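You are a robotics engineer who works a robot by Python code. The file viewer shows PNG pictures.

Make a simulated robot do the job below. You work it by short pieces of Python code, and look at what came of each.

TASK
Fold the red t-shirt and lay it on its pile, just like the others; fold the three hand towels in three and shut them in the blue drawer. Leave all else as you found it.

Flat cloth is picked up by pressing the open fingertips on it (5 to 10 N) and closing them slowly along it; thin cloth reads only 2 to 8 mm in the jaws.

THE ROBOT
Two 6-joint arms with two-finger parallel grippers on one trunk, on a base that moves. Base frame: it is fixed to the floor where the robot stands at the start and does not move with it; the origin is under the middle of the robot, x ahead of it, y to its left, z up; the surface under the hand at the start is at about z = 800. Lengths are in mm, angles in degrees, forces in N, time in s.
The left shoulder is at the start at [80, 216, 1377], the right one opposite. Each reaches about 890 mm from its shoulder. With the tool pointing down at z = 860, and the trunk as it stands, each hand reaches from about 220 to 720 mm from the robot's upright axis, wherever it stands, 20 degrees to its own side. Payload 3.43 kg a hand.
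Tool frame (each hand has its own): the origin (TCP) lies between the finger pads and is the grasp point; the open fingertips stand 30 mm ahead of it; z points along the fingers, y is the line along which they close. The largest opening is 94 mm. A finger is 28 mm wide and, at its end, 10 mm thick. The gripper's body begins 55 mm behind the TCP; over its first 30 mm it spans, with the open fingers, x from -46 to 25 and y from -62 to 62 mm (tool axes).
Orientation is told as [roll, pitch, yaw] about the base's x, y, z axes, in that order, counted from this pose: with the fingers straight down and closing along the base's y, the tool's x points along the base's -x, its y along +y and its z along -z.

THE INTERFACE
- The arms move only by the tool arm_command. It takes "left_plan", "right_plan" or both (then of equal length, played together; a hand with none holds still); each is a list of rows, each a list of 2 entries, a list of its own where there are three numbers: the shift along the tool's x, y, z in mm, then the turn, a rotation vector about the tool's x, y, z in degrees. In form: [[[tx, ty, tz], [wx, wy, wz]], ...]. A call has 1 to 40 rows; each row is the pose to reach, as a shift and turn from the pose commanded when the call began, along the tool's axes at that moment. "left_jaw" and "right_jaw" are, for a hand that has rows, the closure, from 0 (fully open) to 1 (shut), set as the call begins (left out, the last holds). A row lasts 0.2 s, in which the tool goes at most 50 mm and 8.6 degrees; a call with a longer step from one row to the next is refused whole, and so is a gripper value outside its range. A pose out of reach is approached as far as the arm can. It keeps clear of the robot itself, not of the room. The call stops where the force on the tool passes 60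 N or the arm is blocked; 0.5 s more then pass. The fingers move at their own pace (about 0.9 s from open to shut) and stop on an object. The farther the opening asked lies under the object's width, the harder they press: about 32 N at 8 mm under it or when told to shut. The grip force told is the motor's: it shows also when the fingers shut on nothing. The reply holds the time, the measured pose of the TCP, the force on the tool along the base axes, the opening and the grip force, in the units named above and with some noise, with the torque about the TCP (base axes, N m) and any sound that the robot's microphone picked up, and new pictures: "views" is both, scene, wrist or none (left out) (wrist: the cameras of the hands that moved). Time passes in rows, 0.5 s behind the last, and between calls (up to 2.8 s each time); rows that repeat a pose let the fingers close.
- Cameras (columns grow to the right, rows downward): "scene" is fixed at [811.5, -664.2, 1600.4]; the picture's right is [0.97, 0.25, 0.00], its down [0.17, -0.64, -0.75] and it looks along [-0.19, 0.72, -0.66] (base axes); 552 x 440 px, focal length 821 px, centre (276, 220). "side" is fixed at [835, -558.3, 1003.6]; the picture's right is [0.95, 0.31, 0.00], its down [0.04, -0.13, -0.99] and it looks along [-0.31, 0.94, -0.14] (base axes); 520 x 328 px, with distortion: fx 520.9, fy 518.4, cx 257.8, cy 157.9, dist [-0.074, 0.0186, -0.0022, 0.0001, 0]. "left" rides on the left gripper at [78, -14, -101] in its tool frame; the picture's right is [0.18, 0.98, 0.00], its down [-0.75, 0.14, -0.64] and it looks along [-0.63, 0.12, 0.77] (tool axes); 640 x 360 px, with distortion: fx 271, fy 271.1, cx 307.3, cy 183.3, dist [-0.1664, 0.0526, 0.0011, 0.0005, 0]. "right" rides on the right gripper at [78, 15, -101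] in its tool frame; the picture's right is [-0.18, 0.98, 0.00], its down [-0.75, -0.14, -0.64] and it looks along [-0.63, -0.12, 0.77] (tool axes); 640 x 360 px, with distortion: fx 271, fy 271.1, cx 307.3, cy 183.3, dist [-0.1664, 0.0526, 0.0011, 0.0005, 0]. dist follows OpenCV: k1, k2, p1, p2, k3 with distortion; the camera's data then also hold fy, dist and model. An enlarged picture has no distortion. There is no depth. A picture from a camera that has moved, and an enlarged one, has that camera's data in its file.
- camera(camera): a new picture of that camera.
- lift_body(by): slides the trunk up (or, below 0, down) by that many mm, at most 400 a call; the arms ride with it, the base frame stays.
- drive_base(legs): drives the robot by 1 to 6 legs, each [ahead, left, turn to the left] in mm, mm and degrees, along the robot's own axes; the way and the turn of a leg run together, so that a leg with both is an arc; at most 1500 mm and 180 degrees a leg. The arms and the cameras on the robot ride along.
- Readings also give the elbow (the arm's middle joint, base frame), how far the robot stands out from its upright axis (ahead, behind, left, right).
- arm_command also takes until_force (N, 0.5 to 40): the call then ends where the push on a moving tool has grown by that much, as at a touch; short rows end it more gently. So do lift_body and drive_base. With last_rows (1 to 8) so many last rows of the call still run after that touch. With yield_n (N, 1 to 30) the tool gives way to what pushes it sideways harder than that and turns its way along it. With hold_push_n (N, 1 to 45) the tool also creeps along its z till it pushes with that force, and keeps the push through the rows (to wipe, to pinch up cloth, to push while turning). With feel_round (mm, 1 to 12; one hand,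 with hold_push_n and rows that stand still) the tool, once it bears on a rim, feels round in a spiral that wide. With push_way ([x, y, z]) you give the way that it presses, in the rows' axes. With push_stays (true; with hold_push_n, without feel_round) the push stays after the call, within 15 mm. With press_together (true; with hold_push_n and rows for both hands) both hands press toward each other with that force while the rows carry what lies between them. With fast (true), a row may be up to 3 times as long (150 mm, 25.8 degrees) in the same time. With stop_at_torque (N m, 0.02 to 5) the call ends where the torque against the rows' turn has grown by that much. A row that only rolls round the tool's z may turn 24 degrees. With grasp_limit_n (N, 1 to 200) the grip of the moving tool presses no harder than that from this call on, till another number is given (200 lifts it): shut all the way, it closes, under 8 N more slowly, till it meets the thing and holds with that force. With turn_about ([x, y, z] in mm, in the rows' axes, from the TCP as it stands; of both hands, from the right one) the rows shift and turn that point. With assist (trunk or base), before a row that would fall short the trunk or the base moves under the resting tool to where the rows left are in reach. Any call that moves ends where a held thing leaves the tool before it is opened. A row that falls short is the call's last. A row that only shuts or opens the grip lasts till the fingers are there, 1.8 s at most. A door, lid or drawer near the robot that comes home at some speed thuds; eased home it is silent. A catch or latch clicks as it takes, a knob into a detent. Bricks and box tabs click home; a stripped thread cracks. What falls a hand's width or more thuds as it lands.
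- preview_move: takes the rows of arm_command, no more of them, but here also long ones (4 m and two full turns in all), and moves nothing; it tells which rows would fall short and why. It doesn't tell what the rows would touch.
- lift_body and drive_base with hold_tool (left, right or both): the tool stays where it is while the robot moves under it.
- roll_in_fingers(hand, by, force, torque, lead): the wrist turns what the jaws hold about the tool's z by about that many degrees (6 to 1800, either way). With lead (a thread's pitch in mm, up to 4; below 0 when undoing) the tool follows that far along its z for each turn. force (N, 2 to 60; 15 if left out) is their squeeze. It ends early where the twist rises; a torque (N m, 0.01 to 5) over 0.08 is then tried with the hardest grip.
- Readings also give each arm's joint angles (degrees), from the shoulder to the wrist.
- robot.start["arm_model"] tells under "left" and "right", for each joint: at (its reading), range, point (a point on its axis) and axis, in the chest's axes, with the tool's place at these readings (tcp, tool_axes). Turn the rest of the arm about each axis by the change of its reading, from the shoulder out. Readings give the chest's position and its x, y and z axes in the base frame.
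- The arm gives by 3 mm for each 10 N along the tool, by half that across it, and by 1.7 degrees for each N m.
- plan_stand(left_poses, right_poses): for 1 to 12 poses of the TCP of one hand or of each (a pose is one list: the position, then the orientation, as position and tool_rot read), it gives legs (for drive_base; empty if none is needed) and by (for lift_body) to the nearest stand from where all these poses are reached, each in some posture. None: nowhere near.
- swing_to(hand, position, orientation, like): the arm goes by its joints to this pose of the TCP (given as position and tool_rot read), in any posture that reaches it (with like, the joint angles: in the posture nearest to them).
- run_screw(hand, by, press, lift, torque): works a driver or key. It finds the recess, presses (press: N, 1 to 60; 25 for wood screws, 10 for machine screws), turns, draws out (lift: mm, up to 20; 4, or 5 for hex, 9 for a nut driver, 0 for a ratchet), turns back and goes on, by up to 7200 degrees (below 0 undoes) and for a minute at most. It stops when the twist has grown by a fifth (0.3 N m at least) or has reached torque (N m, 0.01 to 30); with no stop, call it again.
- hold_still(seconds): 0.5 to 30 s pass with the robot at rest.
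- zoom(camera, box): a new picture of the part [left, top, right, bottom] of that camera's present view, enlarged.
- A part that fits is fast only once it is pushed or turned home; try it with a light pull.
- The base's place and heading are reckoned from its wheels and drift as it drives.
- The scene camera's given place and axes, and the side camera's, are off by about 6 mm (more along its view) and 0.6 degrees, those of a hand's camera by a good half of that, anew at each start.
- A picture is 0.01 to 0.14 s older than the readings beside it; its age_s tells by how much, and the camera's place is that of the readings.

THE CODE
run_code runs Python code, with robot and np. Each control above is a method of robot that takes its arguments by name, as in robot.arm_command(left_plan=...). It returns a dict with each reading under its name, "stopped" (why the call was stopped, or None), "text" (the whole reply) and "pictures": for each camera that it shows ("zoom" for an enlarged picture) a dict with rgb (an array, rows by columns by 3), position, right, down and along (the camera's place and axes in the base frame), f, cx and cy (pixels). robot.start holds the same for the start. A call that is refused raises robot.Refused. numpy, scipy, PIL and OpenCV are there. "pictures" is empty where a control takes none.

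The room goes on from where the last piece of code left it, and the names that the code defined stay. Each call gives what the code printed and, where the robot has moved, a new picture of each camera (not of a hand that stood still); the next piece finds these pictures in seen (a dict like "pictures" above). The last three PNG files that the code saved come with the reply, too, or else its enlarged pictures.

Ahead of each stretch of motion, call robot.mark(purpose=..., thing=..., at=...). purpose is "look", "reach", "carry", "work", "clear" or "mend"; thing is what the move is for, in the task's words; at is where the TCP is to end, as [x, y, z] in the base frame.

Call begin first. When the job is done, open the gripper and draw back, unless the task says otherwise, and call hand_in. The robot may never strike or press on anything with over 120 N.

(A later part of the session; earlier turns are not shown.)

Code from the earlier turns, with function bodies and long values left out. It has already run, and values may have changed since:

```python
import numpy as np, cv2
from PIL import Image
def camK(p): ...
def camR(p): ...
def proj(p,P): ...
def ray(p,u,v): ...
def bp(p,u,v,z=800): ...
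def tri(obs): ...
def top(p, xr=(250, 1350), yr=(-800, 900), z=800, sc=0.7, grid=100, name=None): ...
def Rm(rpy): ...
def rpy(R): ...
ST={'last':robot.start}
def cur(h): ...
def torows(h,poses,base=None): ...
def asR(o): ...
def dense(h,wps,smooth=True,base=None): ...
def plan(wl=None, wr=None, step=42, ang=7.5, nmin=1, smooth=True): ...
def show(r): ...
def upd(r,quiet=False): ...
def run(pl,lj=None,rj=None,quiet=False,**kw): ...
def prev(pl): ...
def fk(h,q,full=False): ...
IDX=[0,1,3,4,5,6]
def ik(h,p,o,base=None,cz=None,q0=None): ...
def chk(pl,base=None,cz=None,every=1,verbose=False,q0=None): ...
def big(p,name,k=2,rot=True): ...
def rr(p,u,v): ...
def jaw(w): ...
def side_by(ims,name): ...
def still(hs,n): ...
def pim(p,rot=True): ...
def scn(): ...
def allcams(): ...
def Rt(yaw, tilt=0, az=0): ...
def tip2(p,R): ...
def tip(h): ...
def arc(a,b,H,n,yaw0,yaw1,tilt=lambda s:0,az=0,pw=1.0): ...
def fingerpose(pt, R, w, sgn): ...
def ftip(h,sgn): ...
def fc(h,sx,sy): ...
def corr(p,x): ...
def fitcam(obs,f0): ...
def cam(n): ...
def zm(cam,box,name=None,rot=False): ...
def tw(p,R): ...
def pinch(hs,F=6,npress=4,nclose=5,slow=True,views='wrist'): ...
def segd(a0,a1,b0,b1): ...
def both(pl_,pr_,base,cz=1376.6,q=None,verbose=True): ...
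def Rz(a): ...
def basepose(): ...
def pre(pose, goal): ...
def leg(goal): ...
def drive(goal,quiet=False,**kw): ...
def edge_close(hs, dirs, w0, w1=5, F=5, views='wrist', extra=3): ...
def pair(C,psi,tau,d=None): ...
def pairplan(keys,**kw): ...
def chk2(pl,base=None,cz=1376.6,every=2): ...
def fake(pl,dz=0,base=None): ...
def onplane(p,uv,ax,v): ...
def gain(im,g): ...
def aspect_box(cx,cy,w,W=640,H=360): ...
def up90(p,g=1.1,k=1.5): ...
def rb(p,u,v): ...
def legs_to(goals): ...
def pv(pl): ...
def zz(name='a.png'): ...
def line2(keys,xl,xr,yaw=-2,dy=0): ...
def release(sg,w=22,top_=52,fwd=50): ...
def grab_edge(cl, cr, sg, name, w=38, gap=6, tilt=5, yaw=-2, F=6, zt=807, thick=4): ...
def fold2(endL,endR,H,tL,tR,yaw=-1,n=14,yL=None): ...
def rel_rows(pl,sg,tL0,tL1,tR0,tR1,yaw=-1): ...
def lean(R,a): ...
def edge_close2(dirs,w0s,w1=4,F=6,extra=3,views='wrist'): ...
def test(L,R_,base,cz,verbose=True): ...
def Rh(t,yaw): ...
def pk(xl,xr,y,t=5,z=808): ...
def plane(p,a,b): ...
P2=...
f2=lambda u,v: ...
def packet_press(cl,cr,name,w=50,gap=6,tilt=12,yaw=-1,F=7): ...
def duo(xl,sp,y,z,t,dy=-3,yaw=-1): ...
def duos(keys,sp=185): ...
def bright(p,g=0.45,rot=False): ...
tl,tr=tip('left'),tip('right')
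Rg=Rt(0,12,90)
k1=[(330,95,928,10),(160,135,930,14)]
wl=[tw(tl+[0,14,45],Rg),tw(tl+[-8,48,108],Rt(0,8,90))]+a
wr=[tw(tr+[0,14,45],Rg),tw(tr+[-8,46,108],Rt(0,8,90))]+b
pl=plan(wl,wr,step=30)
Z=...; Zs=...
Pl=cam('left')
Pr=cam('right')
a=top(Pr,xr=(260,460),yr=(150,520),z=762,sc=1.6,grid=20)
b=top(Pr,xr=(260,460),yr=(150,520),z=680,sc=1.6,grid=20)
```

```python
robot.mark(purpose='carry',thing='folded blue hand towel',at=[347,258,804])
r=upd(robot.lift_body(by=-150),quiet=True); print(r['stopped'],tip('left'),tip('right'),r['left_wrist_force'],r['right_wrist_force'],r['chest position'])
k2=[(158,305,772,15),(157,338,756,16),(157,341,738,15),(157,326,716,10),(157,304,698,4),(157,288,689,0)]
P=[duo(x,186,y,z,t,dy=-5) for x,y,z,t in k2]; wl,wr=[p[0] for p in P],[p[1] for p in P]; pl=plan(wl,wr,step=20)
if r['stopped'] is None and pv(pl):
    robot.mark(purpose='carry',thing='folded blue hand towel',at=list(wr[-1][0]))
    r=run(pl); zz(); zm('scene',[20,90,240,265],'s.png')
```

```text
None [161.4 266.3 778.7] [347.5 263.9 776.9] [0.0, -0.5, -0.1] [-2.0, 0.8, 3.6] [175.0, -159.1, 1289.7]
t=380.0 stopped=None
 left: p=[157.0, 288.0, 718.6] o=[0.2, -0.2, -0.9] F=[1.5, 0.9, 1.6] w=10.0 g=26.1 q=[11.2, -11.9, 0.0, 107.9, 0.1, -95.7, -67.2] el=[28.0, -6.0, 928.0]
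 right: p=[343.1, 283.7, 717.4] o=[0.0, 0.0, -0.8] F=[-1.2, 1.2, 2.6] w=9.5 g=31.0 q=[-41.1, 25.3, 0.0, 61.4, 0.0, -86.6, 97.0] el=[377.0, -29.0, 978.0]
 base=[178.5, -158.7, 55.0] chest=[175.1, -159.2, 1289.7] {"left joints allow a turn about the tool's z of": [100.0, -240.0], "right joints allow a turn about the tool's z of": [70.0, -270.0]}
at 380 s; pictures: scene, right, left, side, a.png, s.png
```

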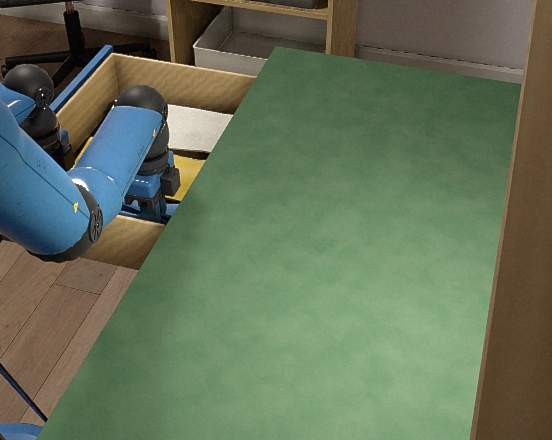

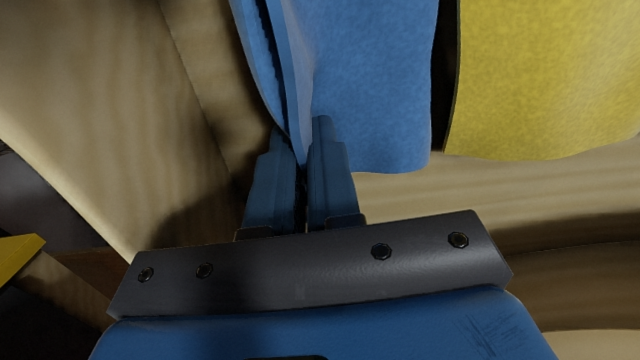

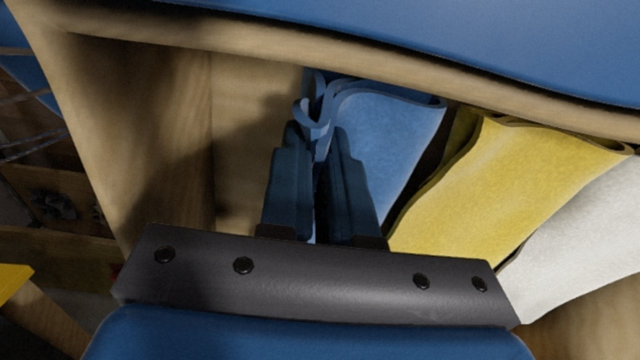

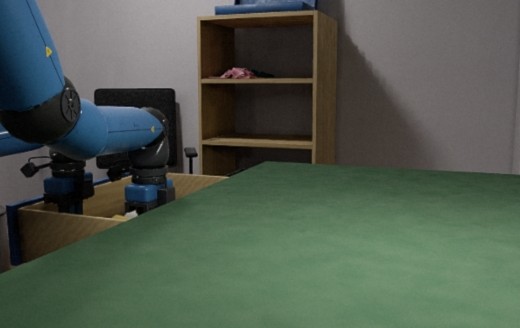

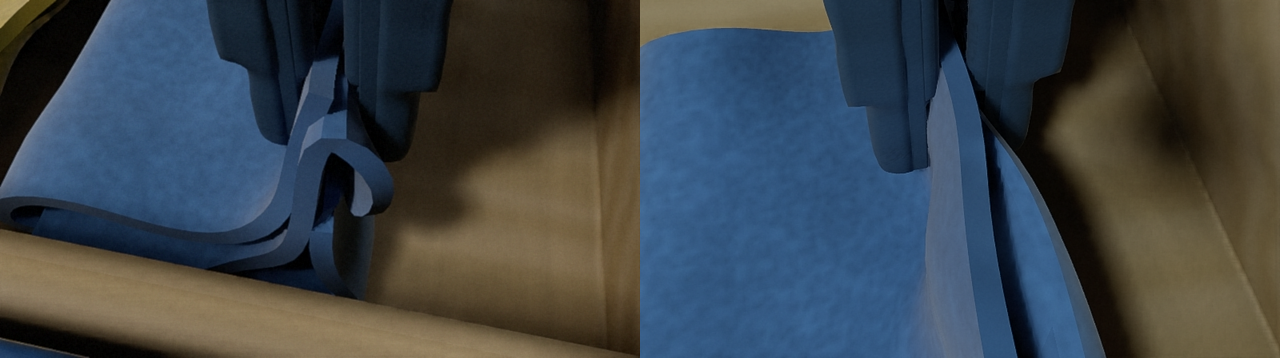

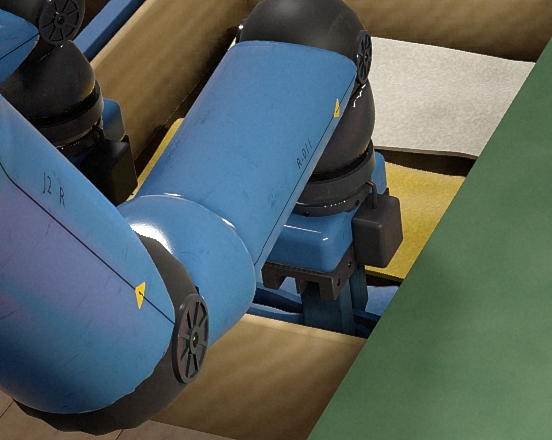

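```python
k3=[(157,287,689,0),(157,281,689,-2),(157,272,690,-5),(157,266,694,-7),(157,265,710,-8),(158,266,738,-7),(160,270,765,-3),(162,274,782,2)]
P=[duo(x,186,y,z,t,dy=-5) for x,y,z,t in k3]; pl={'left':[p[0] for p in P],'right':[p[1] for p in P]}
if pv(pl):
    robot.mark(purpose='clear',thing='folded blue hand towel',at=list(pl['right'][-1][0]))
    r=run(pl,lj=jaw(36),rj=jaw(36))
    C=allcams()
    a=top(C['left'],xr=(80,440),yr=(180,700),z=680,sc=1.6,grid=50); b=top(C['right'],xr=(80,440),yr=(180,700),z=680,sc=1.6,grid=50); side_by([a,b],'t.png')
    side_by([bright(zm('left',[230,10,450,134]),0.6,True),bright(zm('right',[220,20,440,144]),0.6,True)],'a.png')
```

```text
t=382.2 stopped=None
 left: p=[161.9, 273.5, 811.7] o=[1.7, 0.1, -1.2] F=[0.0, -1.1, -0.9] w=36.0 g=0.1 q=[8.3, -12.4, 0.0, 125.3, -0.9, -111.3, -65.0] el=[25.0, -8.0, 928.0]
 right: p=[347.7, 267.9, 811.9] o=[2.0, 0.1, -1.2] F=[-0.3, 0.3, 1.2] w=35.5 g=0.0 q=[-40.8, 20.9, 0.0, 85.2, -0.2, -104.1, 97.1] el=[381.0, -53.0, 965.0]
 base=[178.5, -158.7, 55.0] chest=[175.2, -158.4, 1289.7] {"left joints allow a turn about the tool's z of": [100.0, -230.0], "right joints allow a turn about the tool's z of": [70.0, -270.0]}
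at 382 s; pictures: scene, right, left, side, t.png, a.png
```

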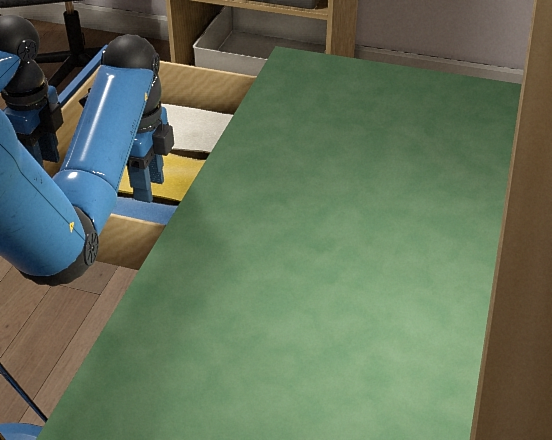

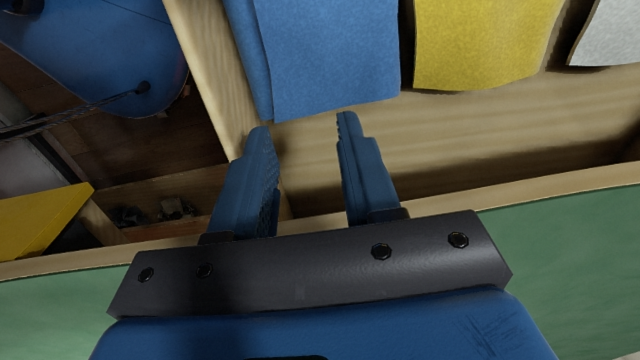

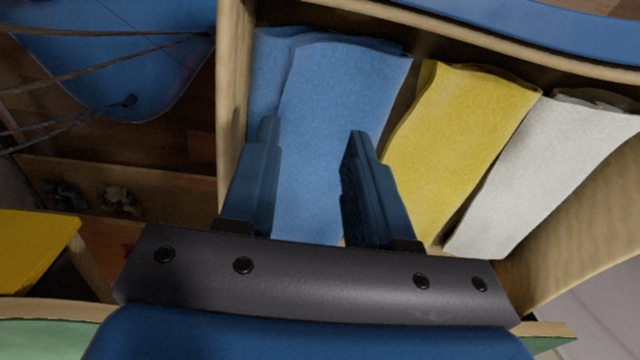

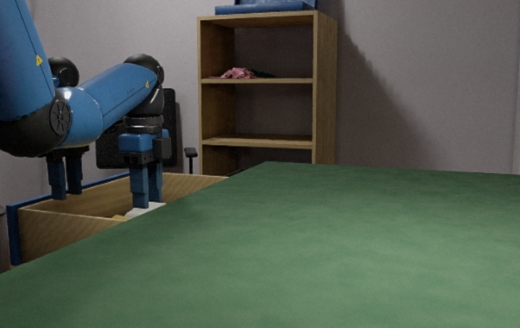

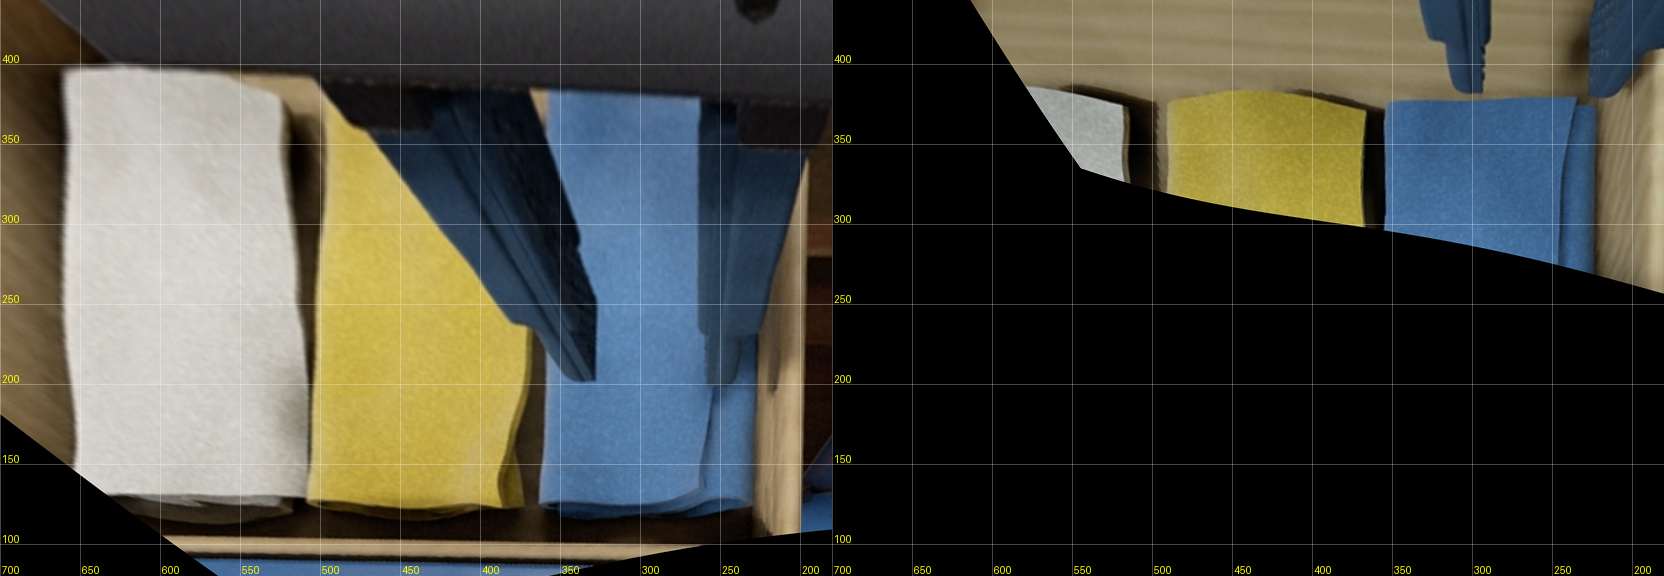

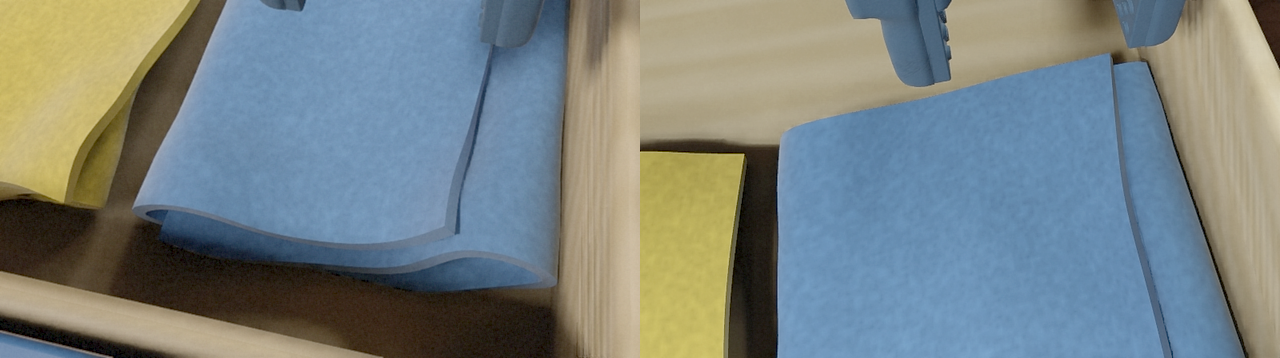

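```python
Rp=Rh(50,89)
B=basepose()
for cz in (1350,1370,1390):
    dz=cz-1289.7
    wl=[(cur('left')[0]+[0,0,dz],cur('left')[1]),tw([100,370,850],Rt(40,18,0)),tw([35,415,800],Rt(80,44,0)),tw([48,420,748],Rp),tw([230,417,748],Rp),tw([425,414,748],Rp)]
    wr=[(cur('right')[0]+[0,0,dz],cur('right')[1]),tw([400,170,865],Rt(15,6,45)),tw([470,40,870],Rt(35,12,45))]; wr+= [wr[-1]]*3
    print(cz,test(wl,wr,B,cz))
    q=(ST['last']['left_joint angles'],ST['last']['right_joint angles'])
    for l,r_ in zip(wl,wr):
        q,el,er,d=both(l,r_,B,cz,q,verbose=False); print('     ',l[0].round(),round(el),round(er),round(d),np.round(q[0][IDX]),np.round(q[1][IDX]))
```

```text
1350 True
      [162. 274. 872.] 0 0 108 [   9.  -13.  125.   -1. -111.  -66.] [ -41.   21.   85.   -0. -104.   97.]
      [ 91. 370. 879.] 0 0 274 [  38.   -1.  113.   19. -112.  -46.] [ -38.    5.  111.   -5. -112.   76.]
      [ 14. 415. 822.] 0 0 407 [  60.   11.   80.   41. -107.  -28.] [ -26.  -18.  134.   -7. -106.   44.]
      [ 25. 420. 767.] 0 0 422 [ 60.  15.  61.  45. -99. -28.] [ -26.  -18.  134.   -7. -106.   44.]
      [207. 417. 767.] 0 0 366 [ 35.   7.  72.  51. -83.  -9.] [ -26.  -18.  134.   -7. -106.   44.]
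      [402. 414. 767.] 0 0 329 [  8.  15.  61.  52. -60.   6.] [ -26.  -18.  134.   -7. -106.   44.]
1370 True
      [162. 274. 892.] 0 0 108 [   9.  -13.  125.   -1. -111.  -66.] [ -41.   21.   85.   -0. -104.   97.]
      [ 91. 370. 879.] 0 0 276 [  38.   -1.  110.   19. -109.  -47.] [ -38.    4.  108.   -5. -108.   76.]
      [ 14. 415. 822.] 0 0 413 [  60.   11.   76.   41. -105.  -30.] [ -26.  -19.  131.   -7. -102.   44.]
      [ 25. 420. 767.] 0 0 431 [ 60.  17.  55.  44. -96. -31.] [ -26.  -19.  131.   -7. -102.   44.]
      [207. 417. 767.] 0 0 370 [ 35.   8.  67.  51. -80. -12.] [ -26.  -19.  131.   -7. -102.   44.]
      [402. 414. 767.] 0 0 333 [  8.  17.  54.  54. -58.   1.] [ -26.  -19.  131.   -7. -102.   44.]
1390 True
      [162. 274. 912.] 0 0 108 [   9.  -13.  125.   -1. -111.  -66.] [ -41.   21.   85.   -0. -104.   97.]
      [ 91. 370. 879.] 0 0 278 [  38.   -2.  107.   19. -105.  -48.] [ -38.    3.  106.   -5. -105.   76.]
      [ 14. 415. 822.] 0 0 420 [  60.   12.   71.   40. -102.  -33.] [-26. -20. 128.  -7. -98.  45.]
      [ 25. 420. 767.] 0 0 431 [ 60.  19.  48.  44. -92. -35.] [-26. -20. 128.  -7. -98.  45.]
      [207. 417. 767.] 0 0 377 [ 35.  10.  60.  52. -77. -16.] [-26. -20. 128.  -7. -98.  45.]
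      [402. 414. 767.] 0 0 339 [  8.  19.  47.  57. -55.  -4.] [-26. -20. 128.  -7. -98.  45.]
at 382 s; pictures: scene, side
```

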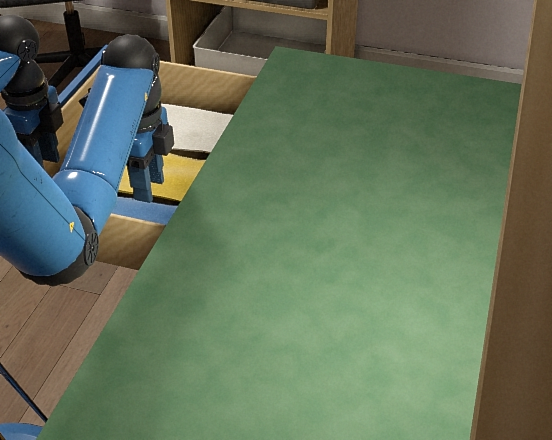

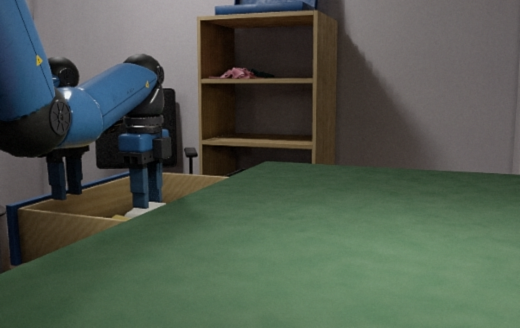

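```python
robot.mark(purpose='reach',thing='front of the blue drawer',at=[22,420,769])
r=upd(robot.lift_body(by=100),quiet=True)
wl=[tw([100,370,855],Rt(40,18,0)),tw([35,413,802],Rt(80,44,0)),tw([44,420,750],Rp)]
wr=[tw([410,195,882],Rt(12,5,45)),tw([470,110,882],Rt(26,9,45)),tw([485,85,882],Rt(30,10,45))]
pl=plan(wl,wr,step=40,ang=8)
if pv(pl):
    r=run(pl,lj=1,rj=jaw(60))
    Pl=cam('left'); zm('scene',[0,40,290,271],'s.png'); zm('side',[0,140,260,304],'b.png')
```

```text
t=387.3 stopped=None
 left: p=[20.1, 420.0, 769.9] o=[-50.0, -0.7, 89.5] F=[0.8, 0.0, 0.9] w=0.0 g=24.3 q=[59.6, 18.6, 0.0, 48.9, 44.1, -92.9, -33.8] el=[-20.0, 166.0, 1058.0]
 right: p=[481.0, 81.5, 912.1] o=[2.7, -10.0, 29.9] F=[-0.4, 3.3, 1.8] w=59.5 g=0.1 q=[-22.8, -10.5, 0.0, 123.1, -5.7, -103.7, 46.1] el=[392.0, -246.0, 1027.0]
 base=[178.4, -158.6, 55.0] chest=[174.6, -158.6, 1389.5] {"left joints allow a turn about the tool's z of": [130.0, -200.0], "right joints allow a turn about the tool's z of": [120.0, -210.0]}
at 387 s; pictures: scene, right, left, side, s.png, b.png
```

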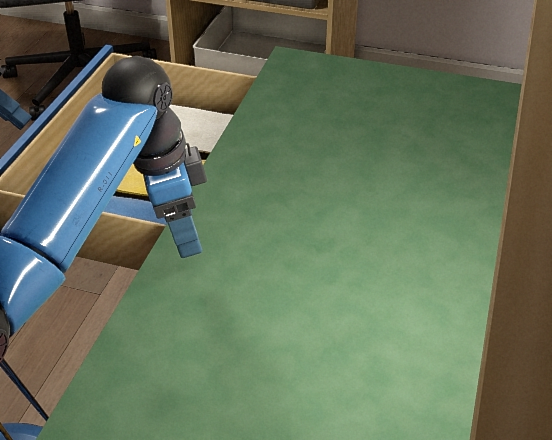

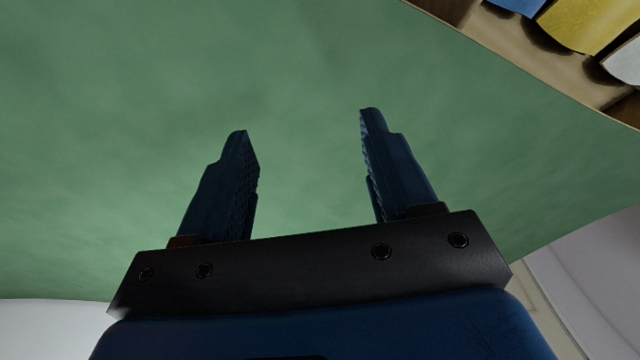

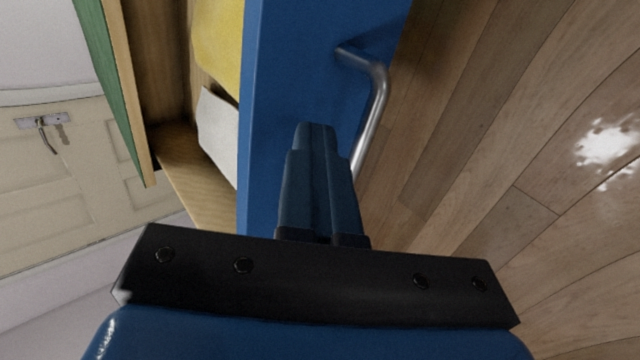

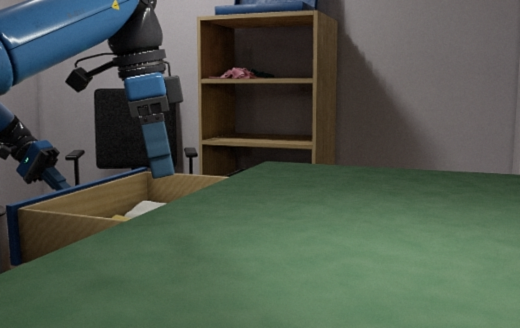

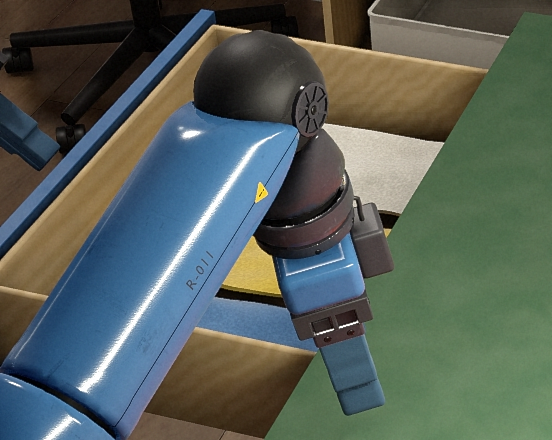

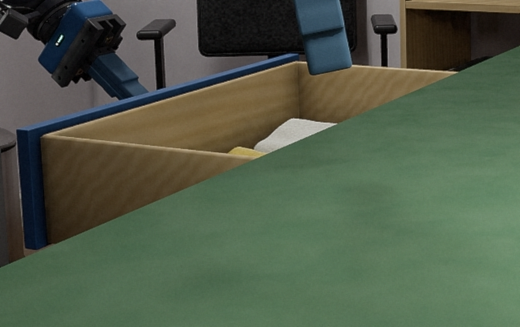

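```python
bright(zm('right',[470,0,640,96]),0.45,True).resize((1280,720),Image.LANCZOS).save('a.png')
print('panel top front edge',[bp(Pl,*uv,772).round() for uv in ((262,5),(249,200))],'back',[bp(Pl,*uv,772).round() for uv in ((245,5),(238,200))],'table',[bp(Pl,*uv,800).round() for uv in ((92,5),(146,187))])
```

```text
panel top front edge [array([ 65., 356., 772.]), array([ 66., 475., 772.])] back [array([ 80., 358., 772.]), array([ 81., 488., 772.])] table [array([515., 421., 800.]), array([385., 701., 800.])]
at 387 s; pictures: a.png
```

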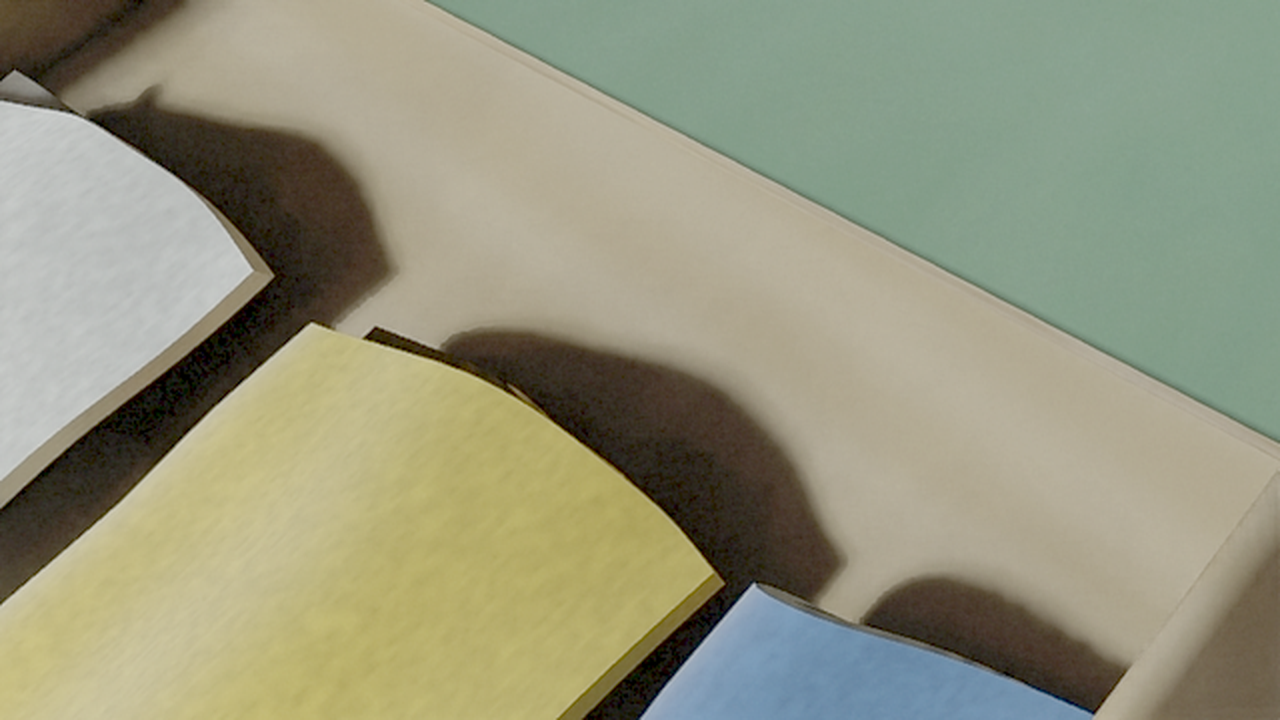

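```python
Rn=zm('right',[470,0,640,96]); Ro=C['right']
print(Rn['position'],Ro['position'])
ims=[]
for z in (680,695,710):
    a=np.array(top(Rn,xr=(320,420),yr=(200,660),z=z,sc=2.6,grid=0)).astype(float); b=np.array(top(Ro,xr=(320,420),yr=(200,660),z=z,sc=2.6,grid=0)).astype(float)
    ims.append(np.uint8(255*((a+b)/510)**0.6))
Image.fromarray(np.vstack(ims)).save('t.png')
bright(zm('left',[120,0,300,230]),0.6,False).save('a.png')
```

```text
[393.3  44.2 998.6] [269.2 281.5 913.4]
at 387 s; pictures: t.png, a.png
```

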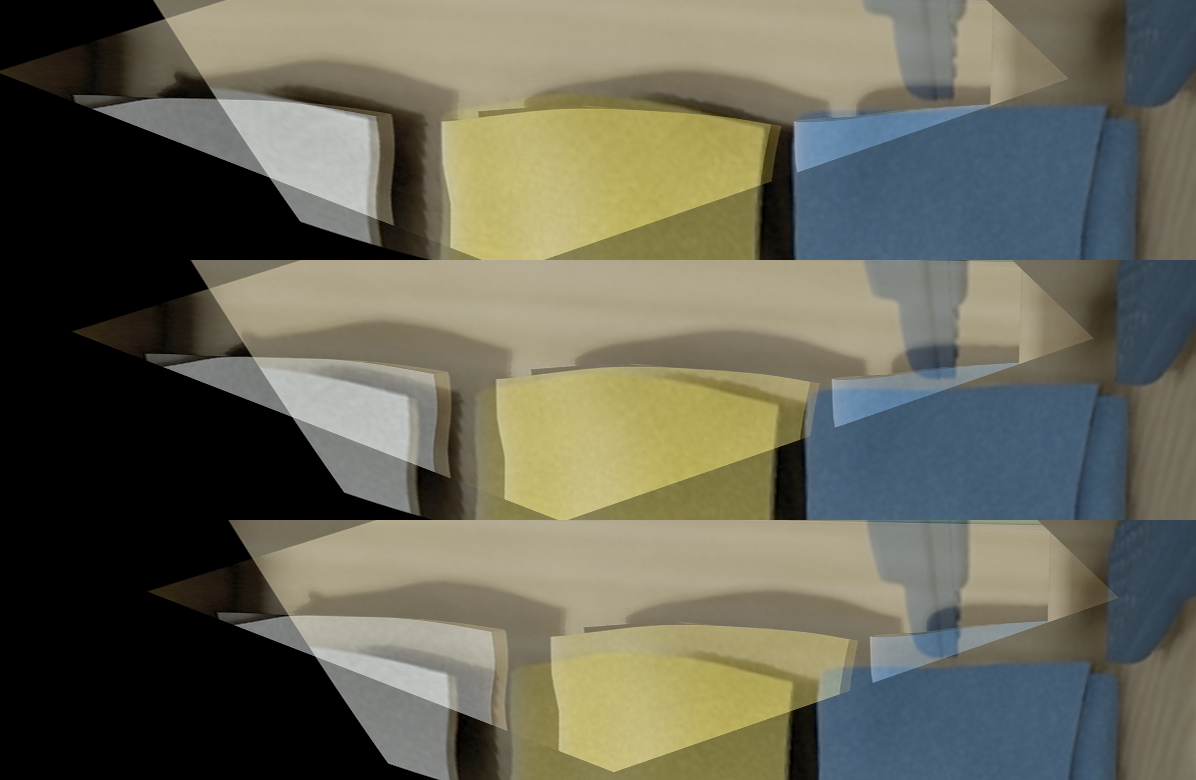

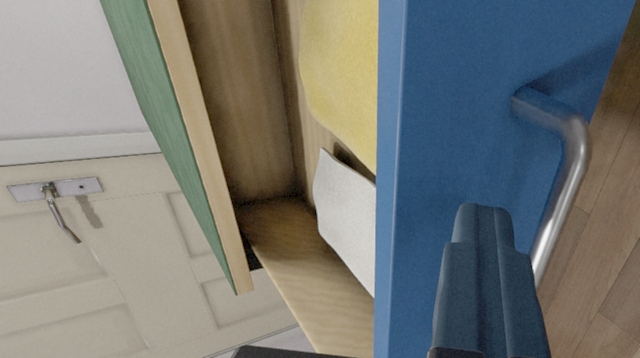

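```python
p0,R=cur('left'); d2=np.array([1,-0.017,0])
ss=[10,19,32,52,78,106,134,162,190,218,246,274,298,316,328,335]
pl={'left':[(p0+d2*s,R) for s in ss]}
if pv({'left':pl['left']+[(p0+d2*378,R)]}):
    robot.mark(purpose='work',thing='push the blue drawer shut',at=list(p0+d2*364))
    r=run(pl)
    if r['stopped'] is None:
        p1=cur('left')[0]; base_f=r['left_wrist_force']
        r=run({'left':[(p1+d2*s,R) for s in (5,10,15,20,24,28,32,36,40,44)]},until_force=20,views='both'); print(r['text'][:700])
```

```text
t=390.9 stopped=None
 left: p=[350.4, 412.4, 770.3] o=[-49.5, -0.6, 89.1] F=[-13.9, -1.0, -0.9] w=0.0 g=24.5 q=[13.2, 14.8, 0.0, 54.9, 54.1, -61.1, -3.7] el=[91.0, 149.0, 1049.0]
 right: p=[479.9, 81.2, 912.9] o=[2.6, -10.0, 29.8] F=[0.4, 0.5, 1.2] w=59.5 g=0.0 q=[-22.9, -10.5, 0.0, 123.1, -5.8, -103.9, 46.2] el=[392.0, -245.0, 1027.0]
 base=[178.4, -158.6, 55.0] chest=[173.4, -159.4, 1389.4] {"left joints allow a turn about the tool's z of": [160.0, -170.0]}
t=393.3 stopped=None
 left: p=[391.7, 411.5, 770.0] o=[-50.1, -0.6, 89.1] F=[-17.2, -3.1, 0.6] w=0.0 g=24.9 q=[8.1, 18.5, 0.0, 48.9, 56.0, -55.9, -3.0] el=[111.0, 163.0, 1058.0]
 right: p=[479.0, 81.2, 913.2] o=[2.6, -10.1, 29.9] F=[0.1, 1.1, 0.7] w=59.5 g=0.0 q=[-22.9, -10.5, 0.0, 123.1, -5.8, -103.9, 46.2] el=[392.0, -245.0, 1027.0]
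 base=[178.3, -158.7, 55.0] chest=[172.2, -159.6, 1389.5] {"left joints allow a turn about the tool's z of": [170.0, -170.0], 'heard': 'thud'}
clock: 393.3
left_position: [391.7, 411.5, 770.0]
left_tool_rot: [-50.1, -0.6, 89.1]
left_wrist_force: [-17.2, -3.1, 0.6]
left_torque: [-0.24, -0.14, -0.25]
left_width: 0.0
left_grip_force: 24.9
left_joint angles: [8.1, 18.5, 0.0, 48.9, 56.0, -55.9, -3.0]
left_elbow: [111.0, 163.0, 1058.0]
right_position: [479.0, 81.2, 913.2]
right_tool_rot: [2.6, -10.1, 29.9]
right_wrist_force: [0.1, 1.1, 0.7]
right_torque: [-0.23, 0.16, -0.24]
right_width: 59.5
right_grip_force: 0.0
right_joint angles: [-22.9, -10.5, 0.0, 123.1, -5.8, -103.9, 46.2]
right_elbow: [392.0, -245.0, 1027.0]
left joints allow a turn about the tool's z of: [170.0, -170.0]
trunk travel left (down, up): [-721.0, 119.0]
robot x, y, h
at 393 s; pictures: scene, left, side
```

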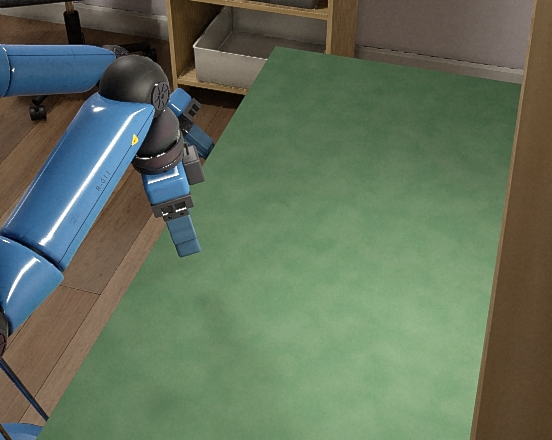

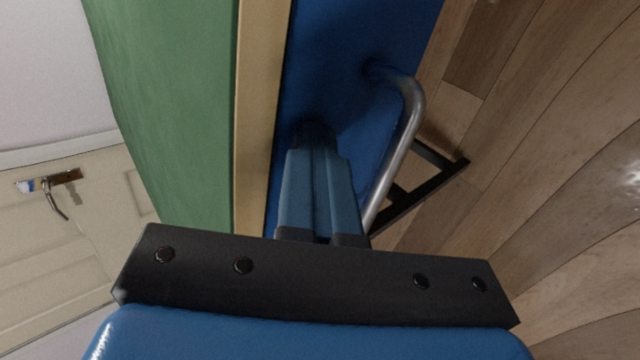

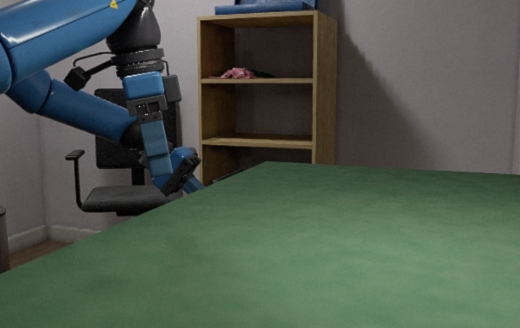

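```python
Pl=cam('left'); Zl=zm('left',[200,0,460,146],'a.png')
print('table top edge',[bp(Pl,*uv,800).round(1) for uv in ((239,5),(233,120),(233,220))])
print('table bottom edge',[bp(Pl,*uv,775).round(1) for uv in ((291,5),(273,140),(264,220))])
print('post base',bp(Pl,372,69,716).round(1),'bar',bp(Pl,412,110,716).round(1),bp(Pl,370,210,716).round(1))
print('before opening: table',[bp(P2,*uv,800).round(1) for uv in ((445/2,10/2),(440/2,400/2))],'bar',bp(P2,703/2,40/2,716).round(1),bp(P2,630/2,290/2,716).round(1))
print(tip('left'))
```

```text
table top edge [array([405.7, 344.3, 800. ]), array([407.5, 384.9, 800. ]), array([408.2, 442.8, 800. ])]
table bottom edge [array([412.5, 343.9, 775. ]), array([413.6, 404. , 775. ]), array([414.7, 463.3, 775. ])]
post base [410.1 370.8 716. ] bar [379.2 381.  716. ] [378.7 453.3 716. ]
before opening: table [array([413.1, 384.8, 800. ]), array([415.7, 524.8, 800. ])] bar [380.6 385.8 716. ] [385.6 492.  716. ]
[414.7 411.3 750.8]
at 393 s; pictures: a.png
```

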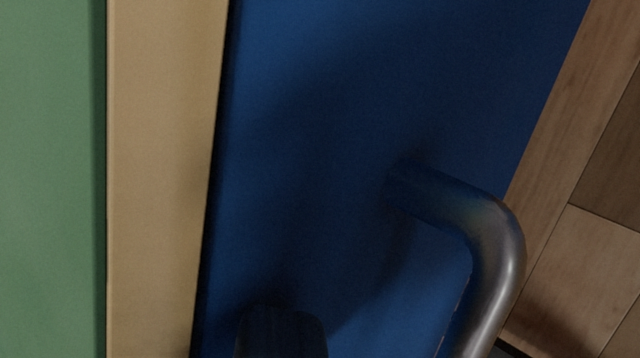

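```python
p1,R=cur('left')
robot.mark(purpose='work',thing='press the blue drawer home',at=list(p1+d2*4))
r=run({'left':[(p1+d2*s,R) for s in (2,4,6,8,10,12)]},until_force=10,views='wrist')
```

```text
t=394.6 stopped=stopped in row 4 (left hand): the force on the tool changed by as much as was asked; the commanded pose now lies on the row's line, as far along as the tool got
 left: p=[391.7, 411.5, 769.9] o=[-50.2, -0.6, 89.1] F=[-7.9, -2.3, 0.6] w=0.0 g=24.6 q=[8.4, 18.3, 0.0, 49.1, 56.2, -56.1, -3.1] el=[111.0, 163.0, 1057.0]
 right: p=[480.5, 80.7, 912.9] o=[2.6, -10.0, 29.8] F=[-0.6, 0.4, 1.9] w=59.5 g=0.0 q=[-22.9, -10.5, 0.0, 123.1, -5.8, -103.9, 46.2] el=[392.0, -246.0, 1027.0]
 base=[178.9, -158.6, 54.9] chest=[173.7, -159.5, 1389.4] {"left joints allow a turn about the tool's z of": [170.0, -170.0], 'stopped in row 4 (left hand)': "the force on the tool changed by as much as was asked; the commanded pose now lies on the row's line, as far along as the tool got"}
at 395 s; pictures: scene, side
```

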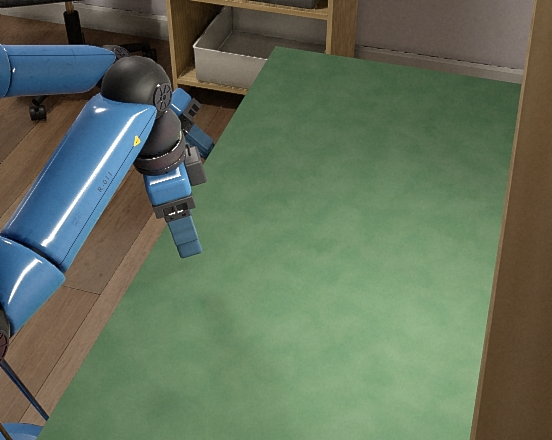

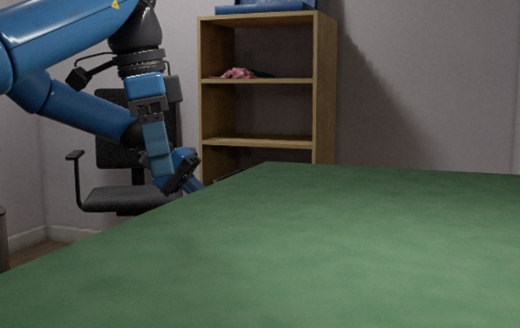

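```python
p1,R=cur('left'); zt=R[:,2]
robot.mark(purpose='clear',thing='blue drawer',at=[250,300,905])
r=run({'left':[(p1-zt*22,R),(p1-zt*62,R)]},quiet=True)
wl=[(p1-zt*110+[0,-15,8],Rh(42,85)),(np.array([250,300,905.]),Rt(62,16,30))]
wr=[(np.array([478,20,915.]),Rt(22,10,40)),(np.array([470,-90,918.]),Rt(8,12,20))]
pl=plan(wl,wr,step=36)
if pv(pl):
    r=run(pl,lj=0,rj=0)
    bright(zm('right',[0,120,260,266]),0.7,True).save('a.png'); bright(cam('left'),0.7,True).resize((1280,720),Image.LANCZOS).save('b.png')
```

```text
t=397.5 stopped=None
 left: p=[249.4, 300.2, 904.0] o=[-8.7, -13.7, 63.2] F=[0.8, -1.8, -0.9] w=93.7 g=0.0 q=[1.9, -9.5, 0.0, 119.7, 7.2, -95.6, 6.7] el=[31.0, 10.0, 1026.0]
 right: p=[469.5, -90.5, 918.1] o=[2.4, -12.1, 7.8] F=[-3.1, 1.6, 1.6] w=93.5 g=0.0 q=[-19.6, -39.6, 0.0, 142.0, -10.2, -95.3, 65.2] el=[345.0, -412.0, 1087.0]
 base=[178.4, -158.7, 55.0] chest=[175.2, -158.9, 1389.5] {"left joints allow a turn about the tool's z of": [170.0, -160.0], "right joints allow a turn about the tool's z of": [100.0, -230.0]}
at 398 s; pictures: scene, right, left, side, a.png, b.png
```

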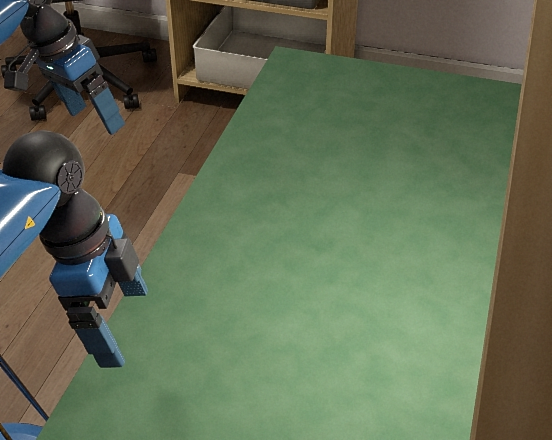

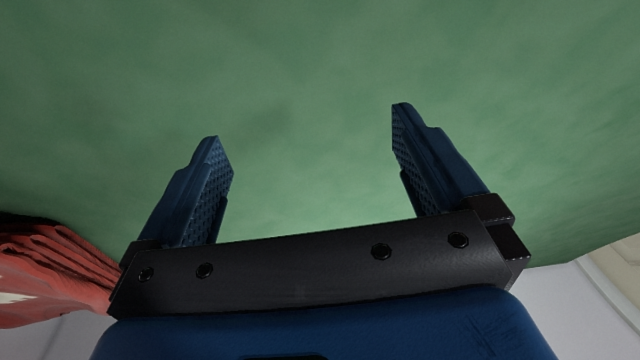

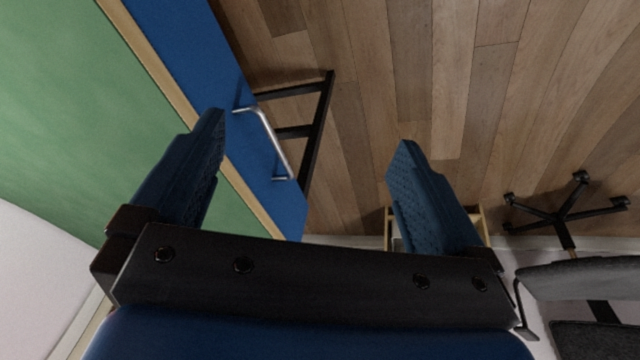

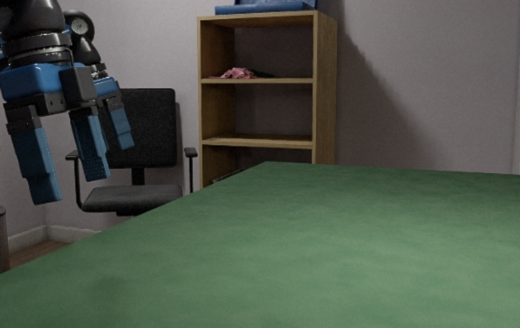

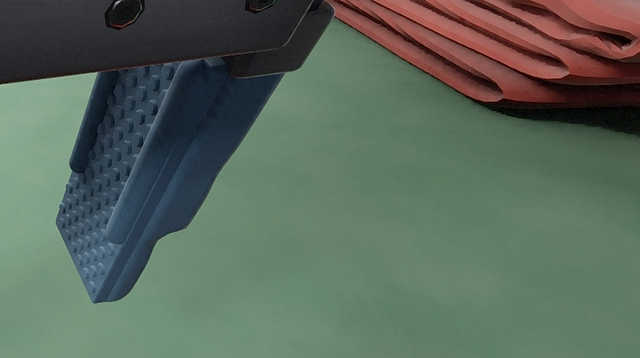

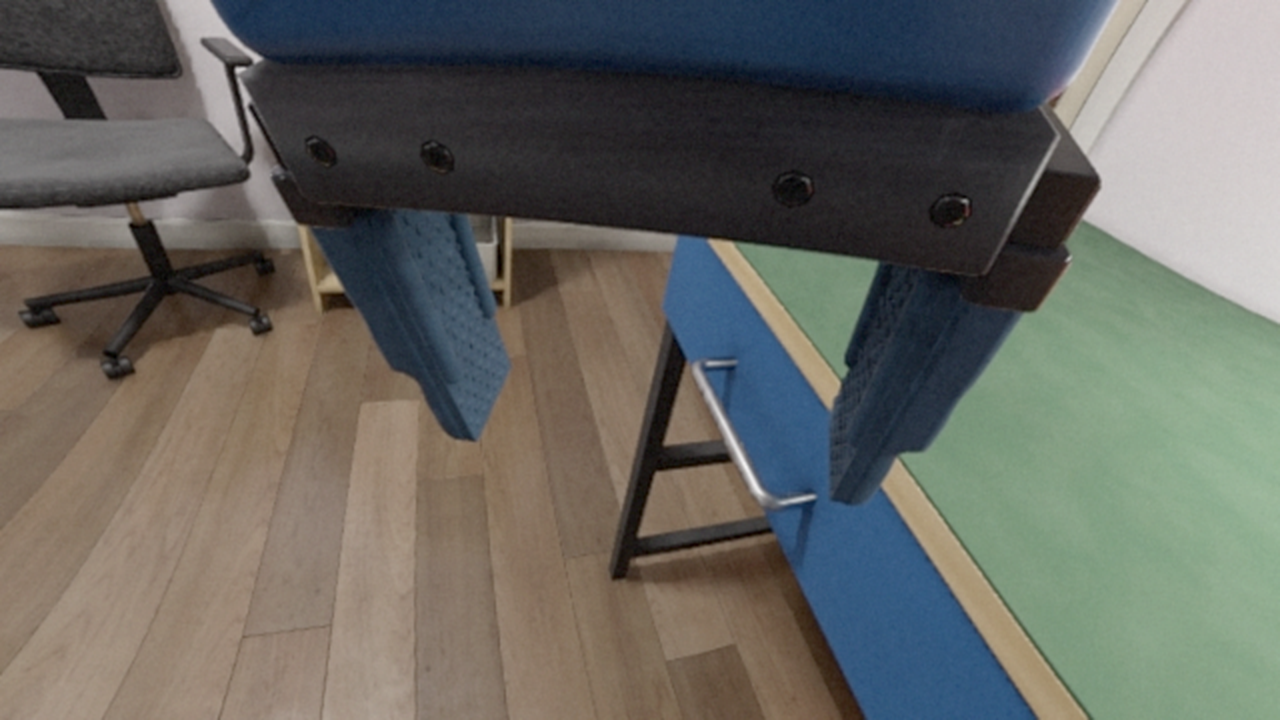

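```python
bright(zm('right',[0,200,230,345]),0.7,True).resize((1100,690),Image.LANCZOS).save('a.png')
```

```text
at 398 s; pictures: a.png
```

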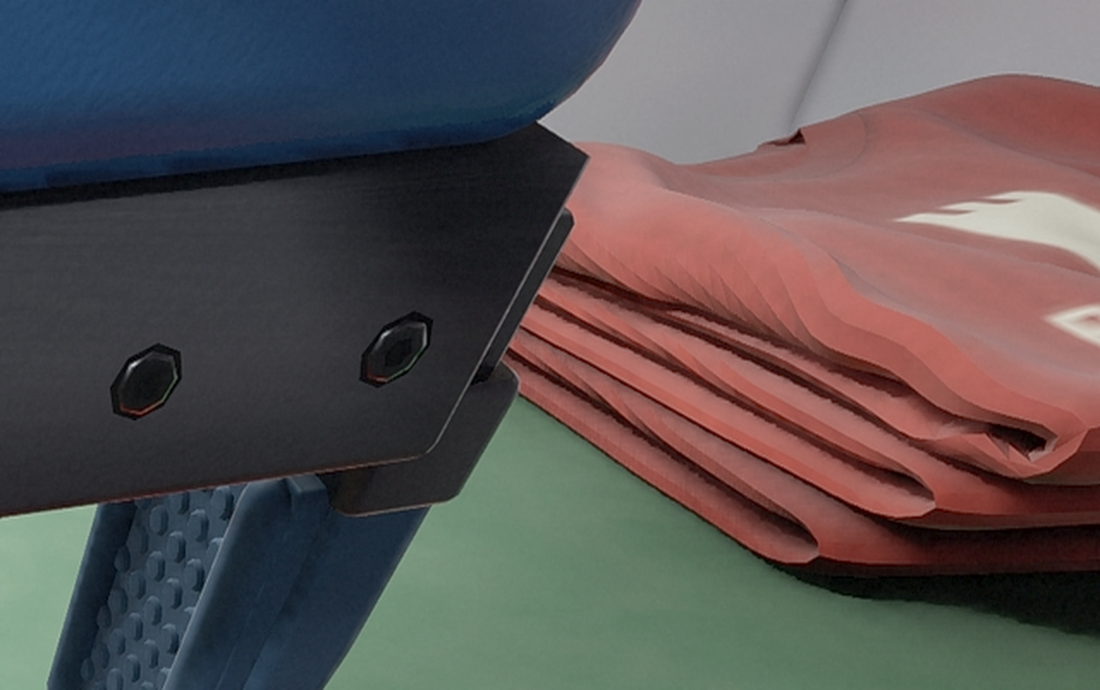

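Request:
hand_in()

```text
Handed in.
```

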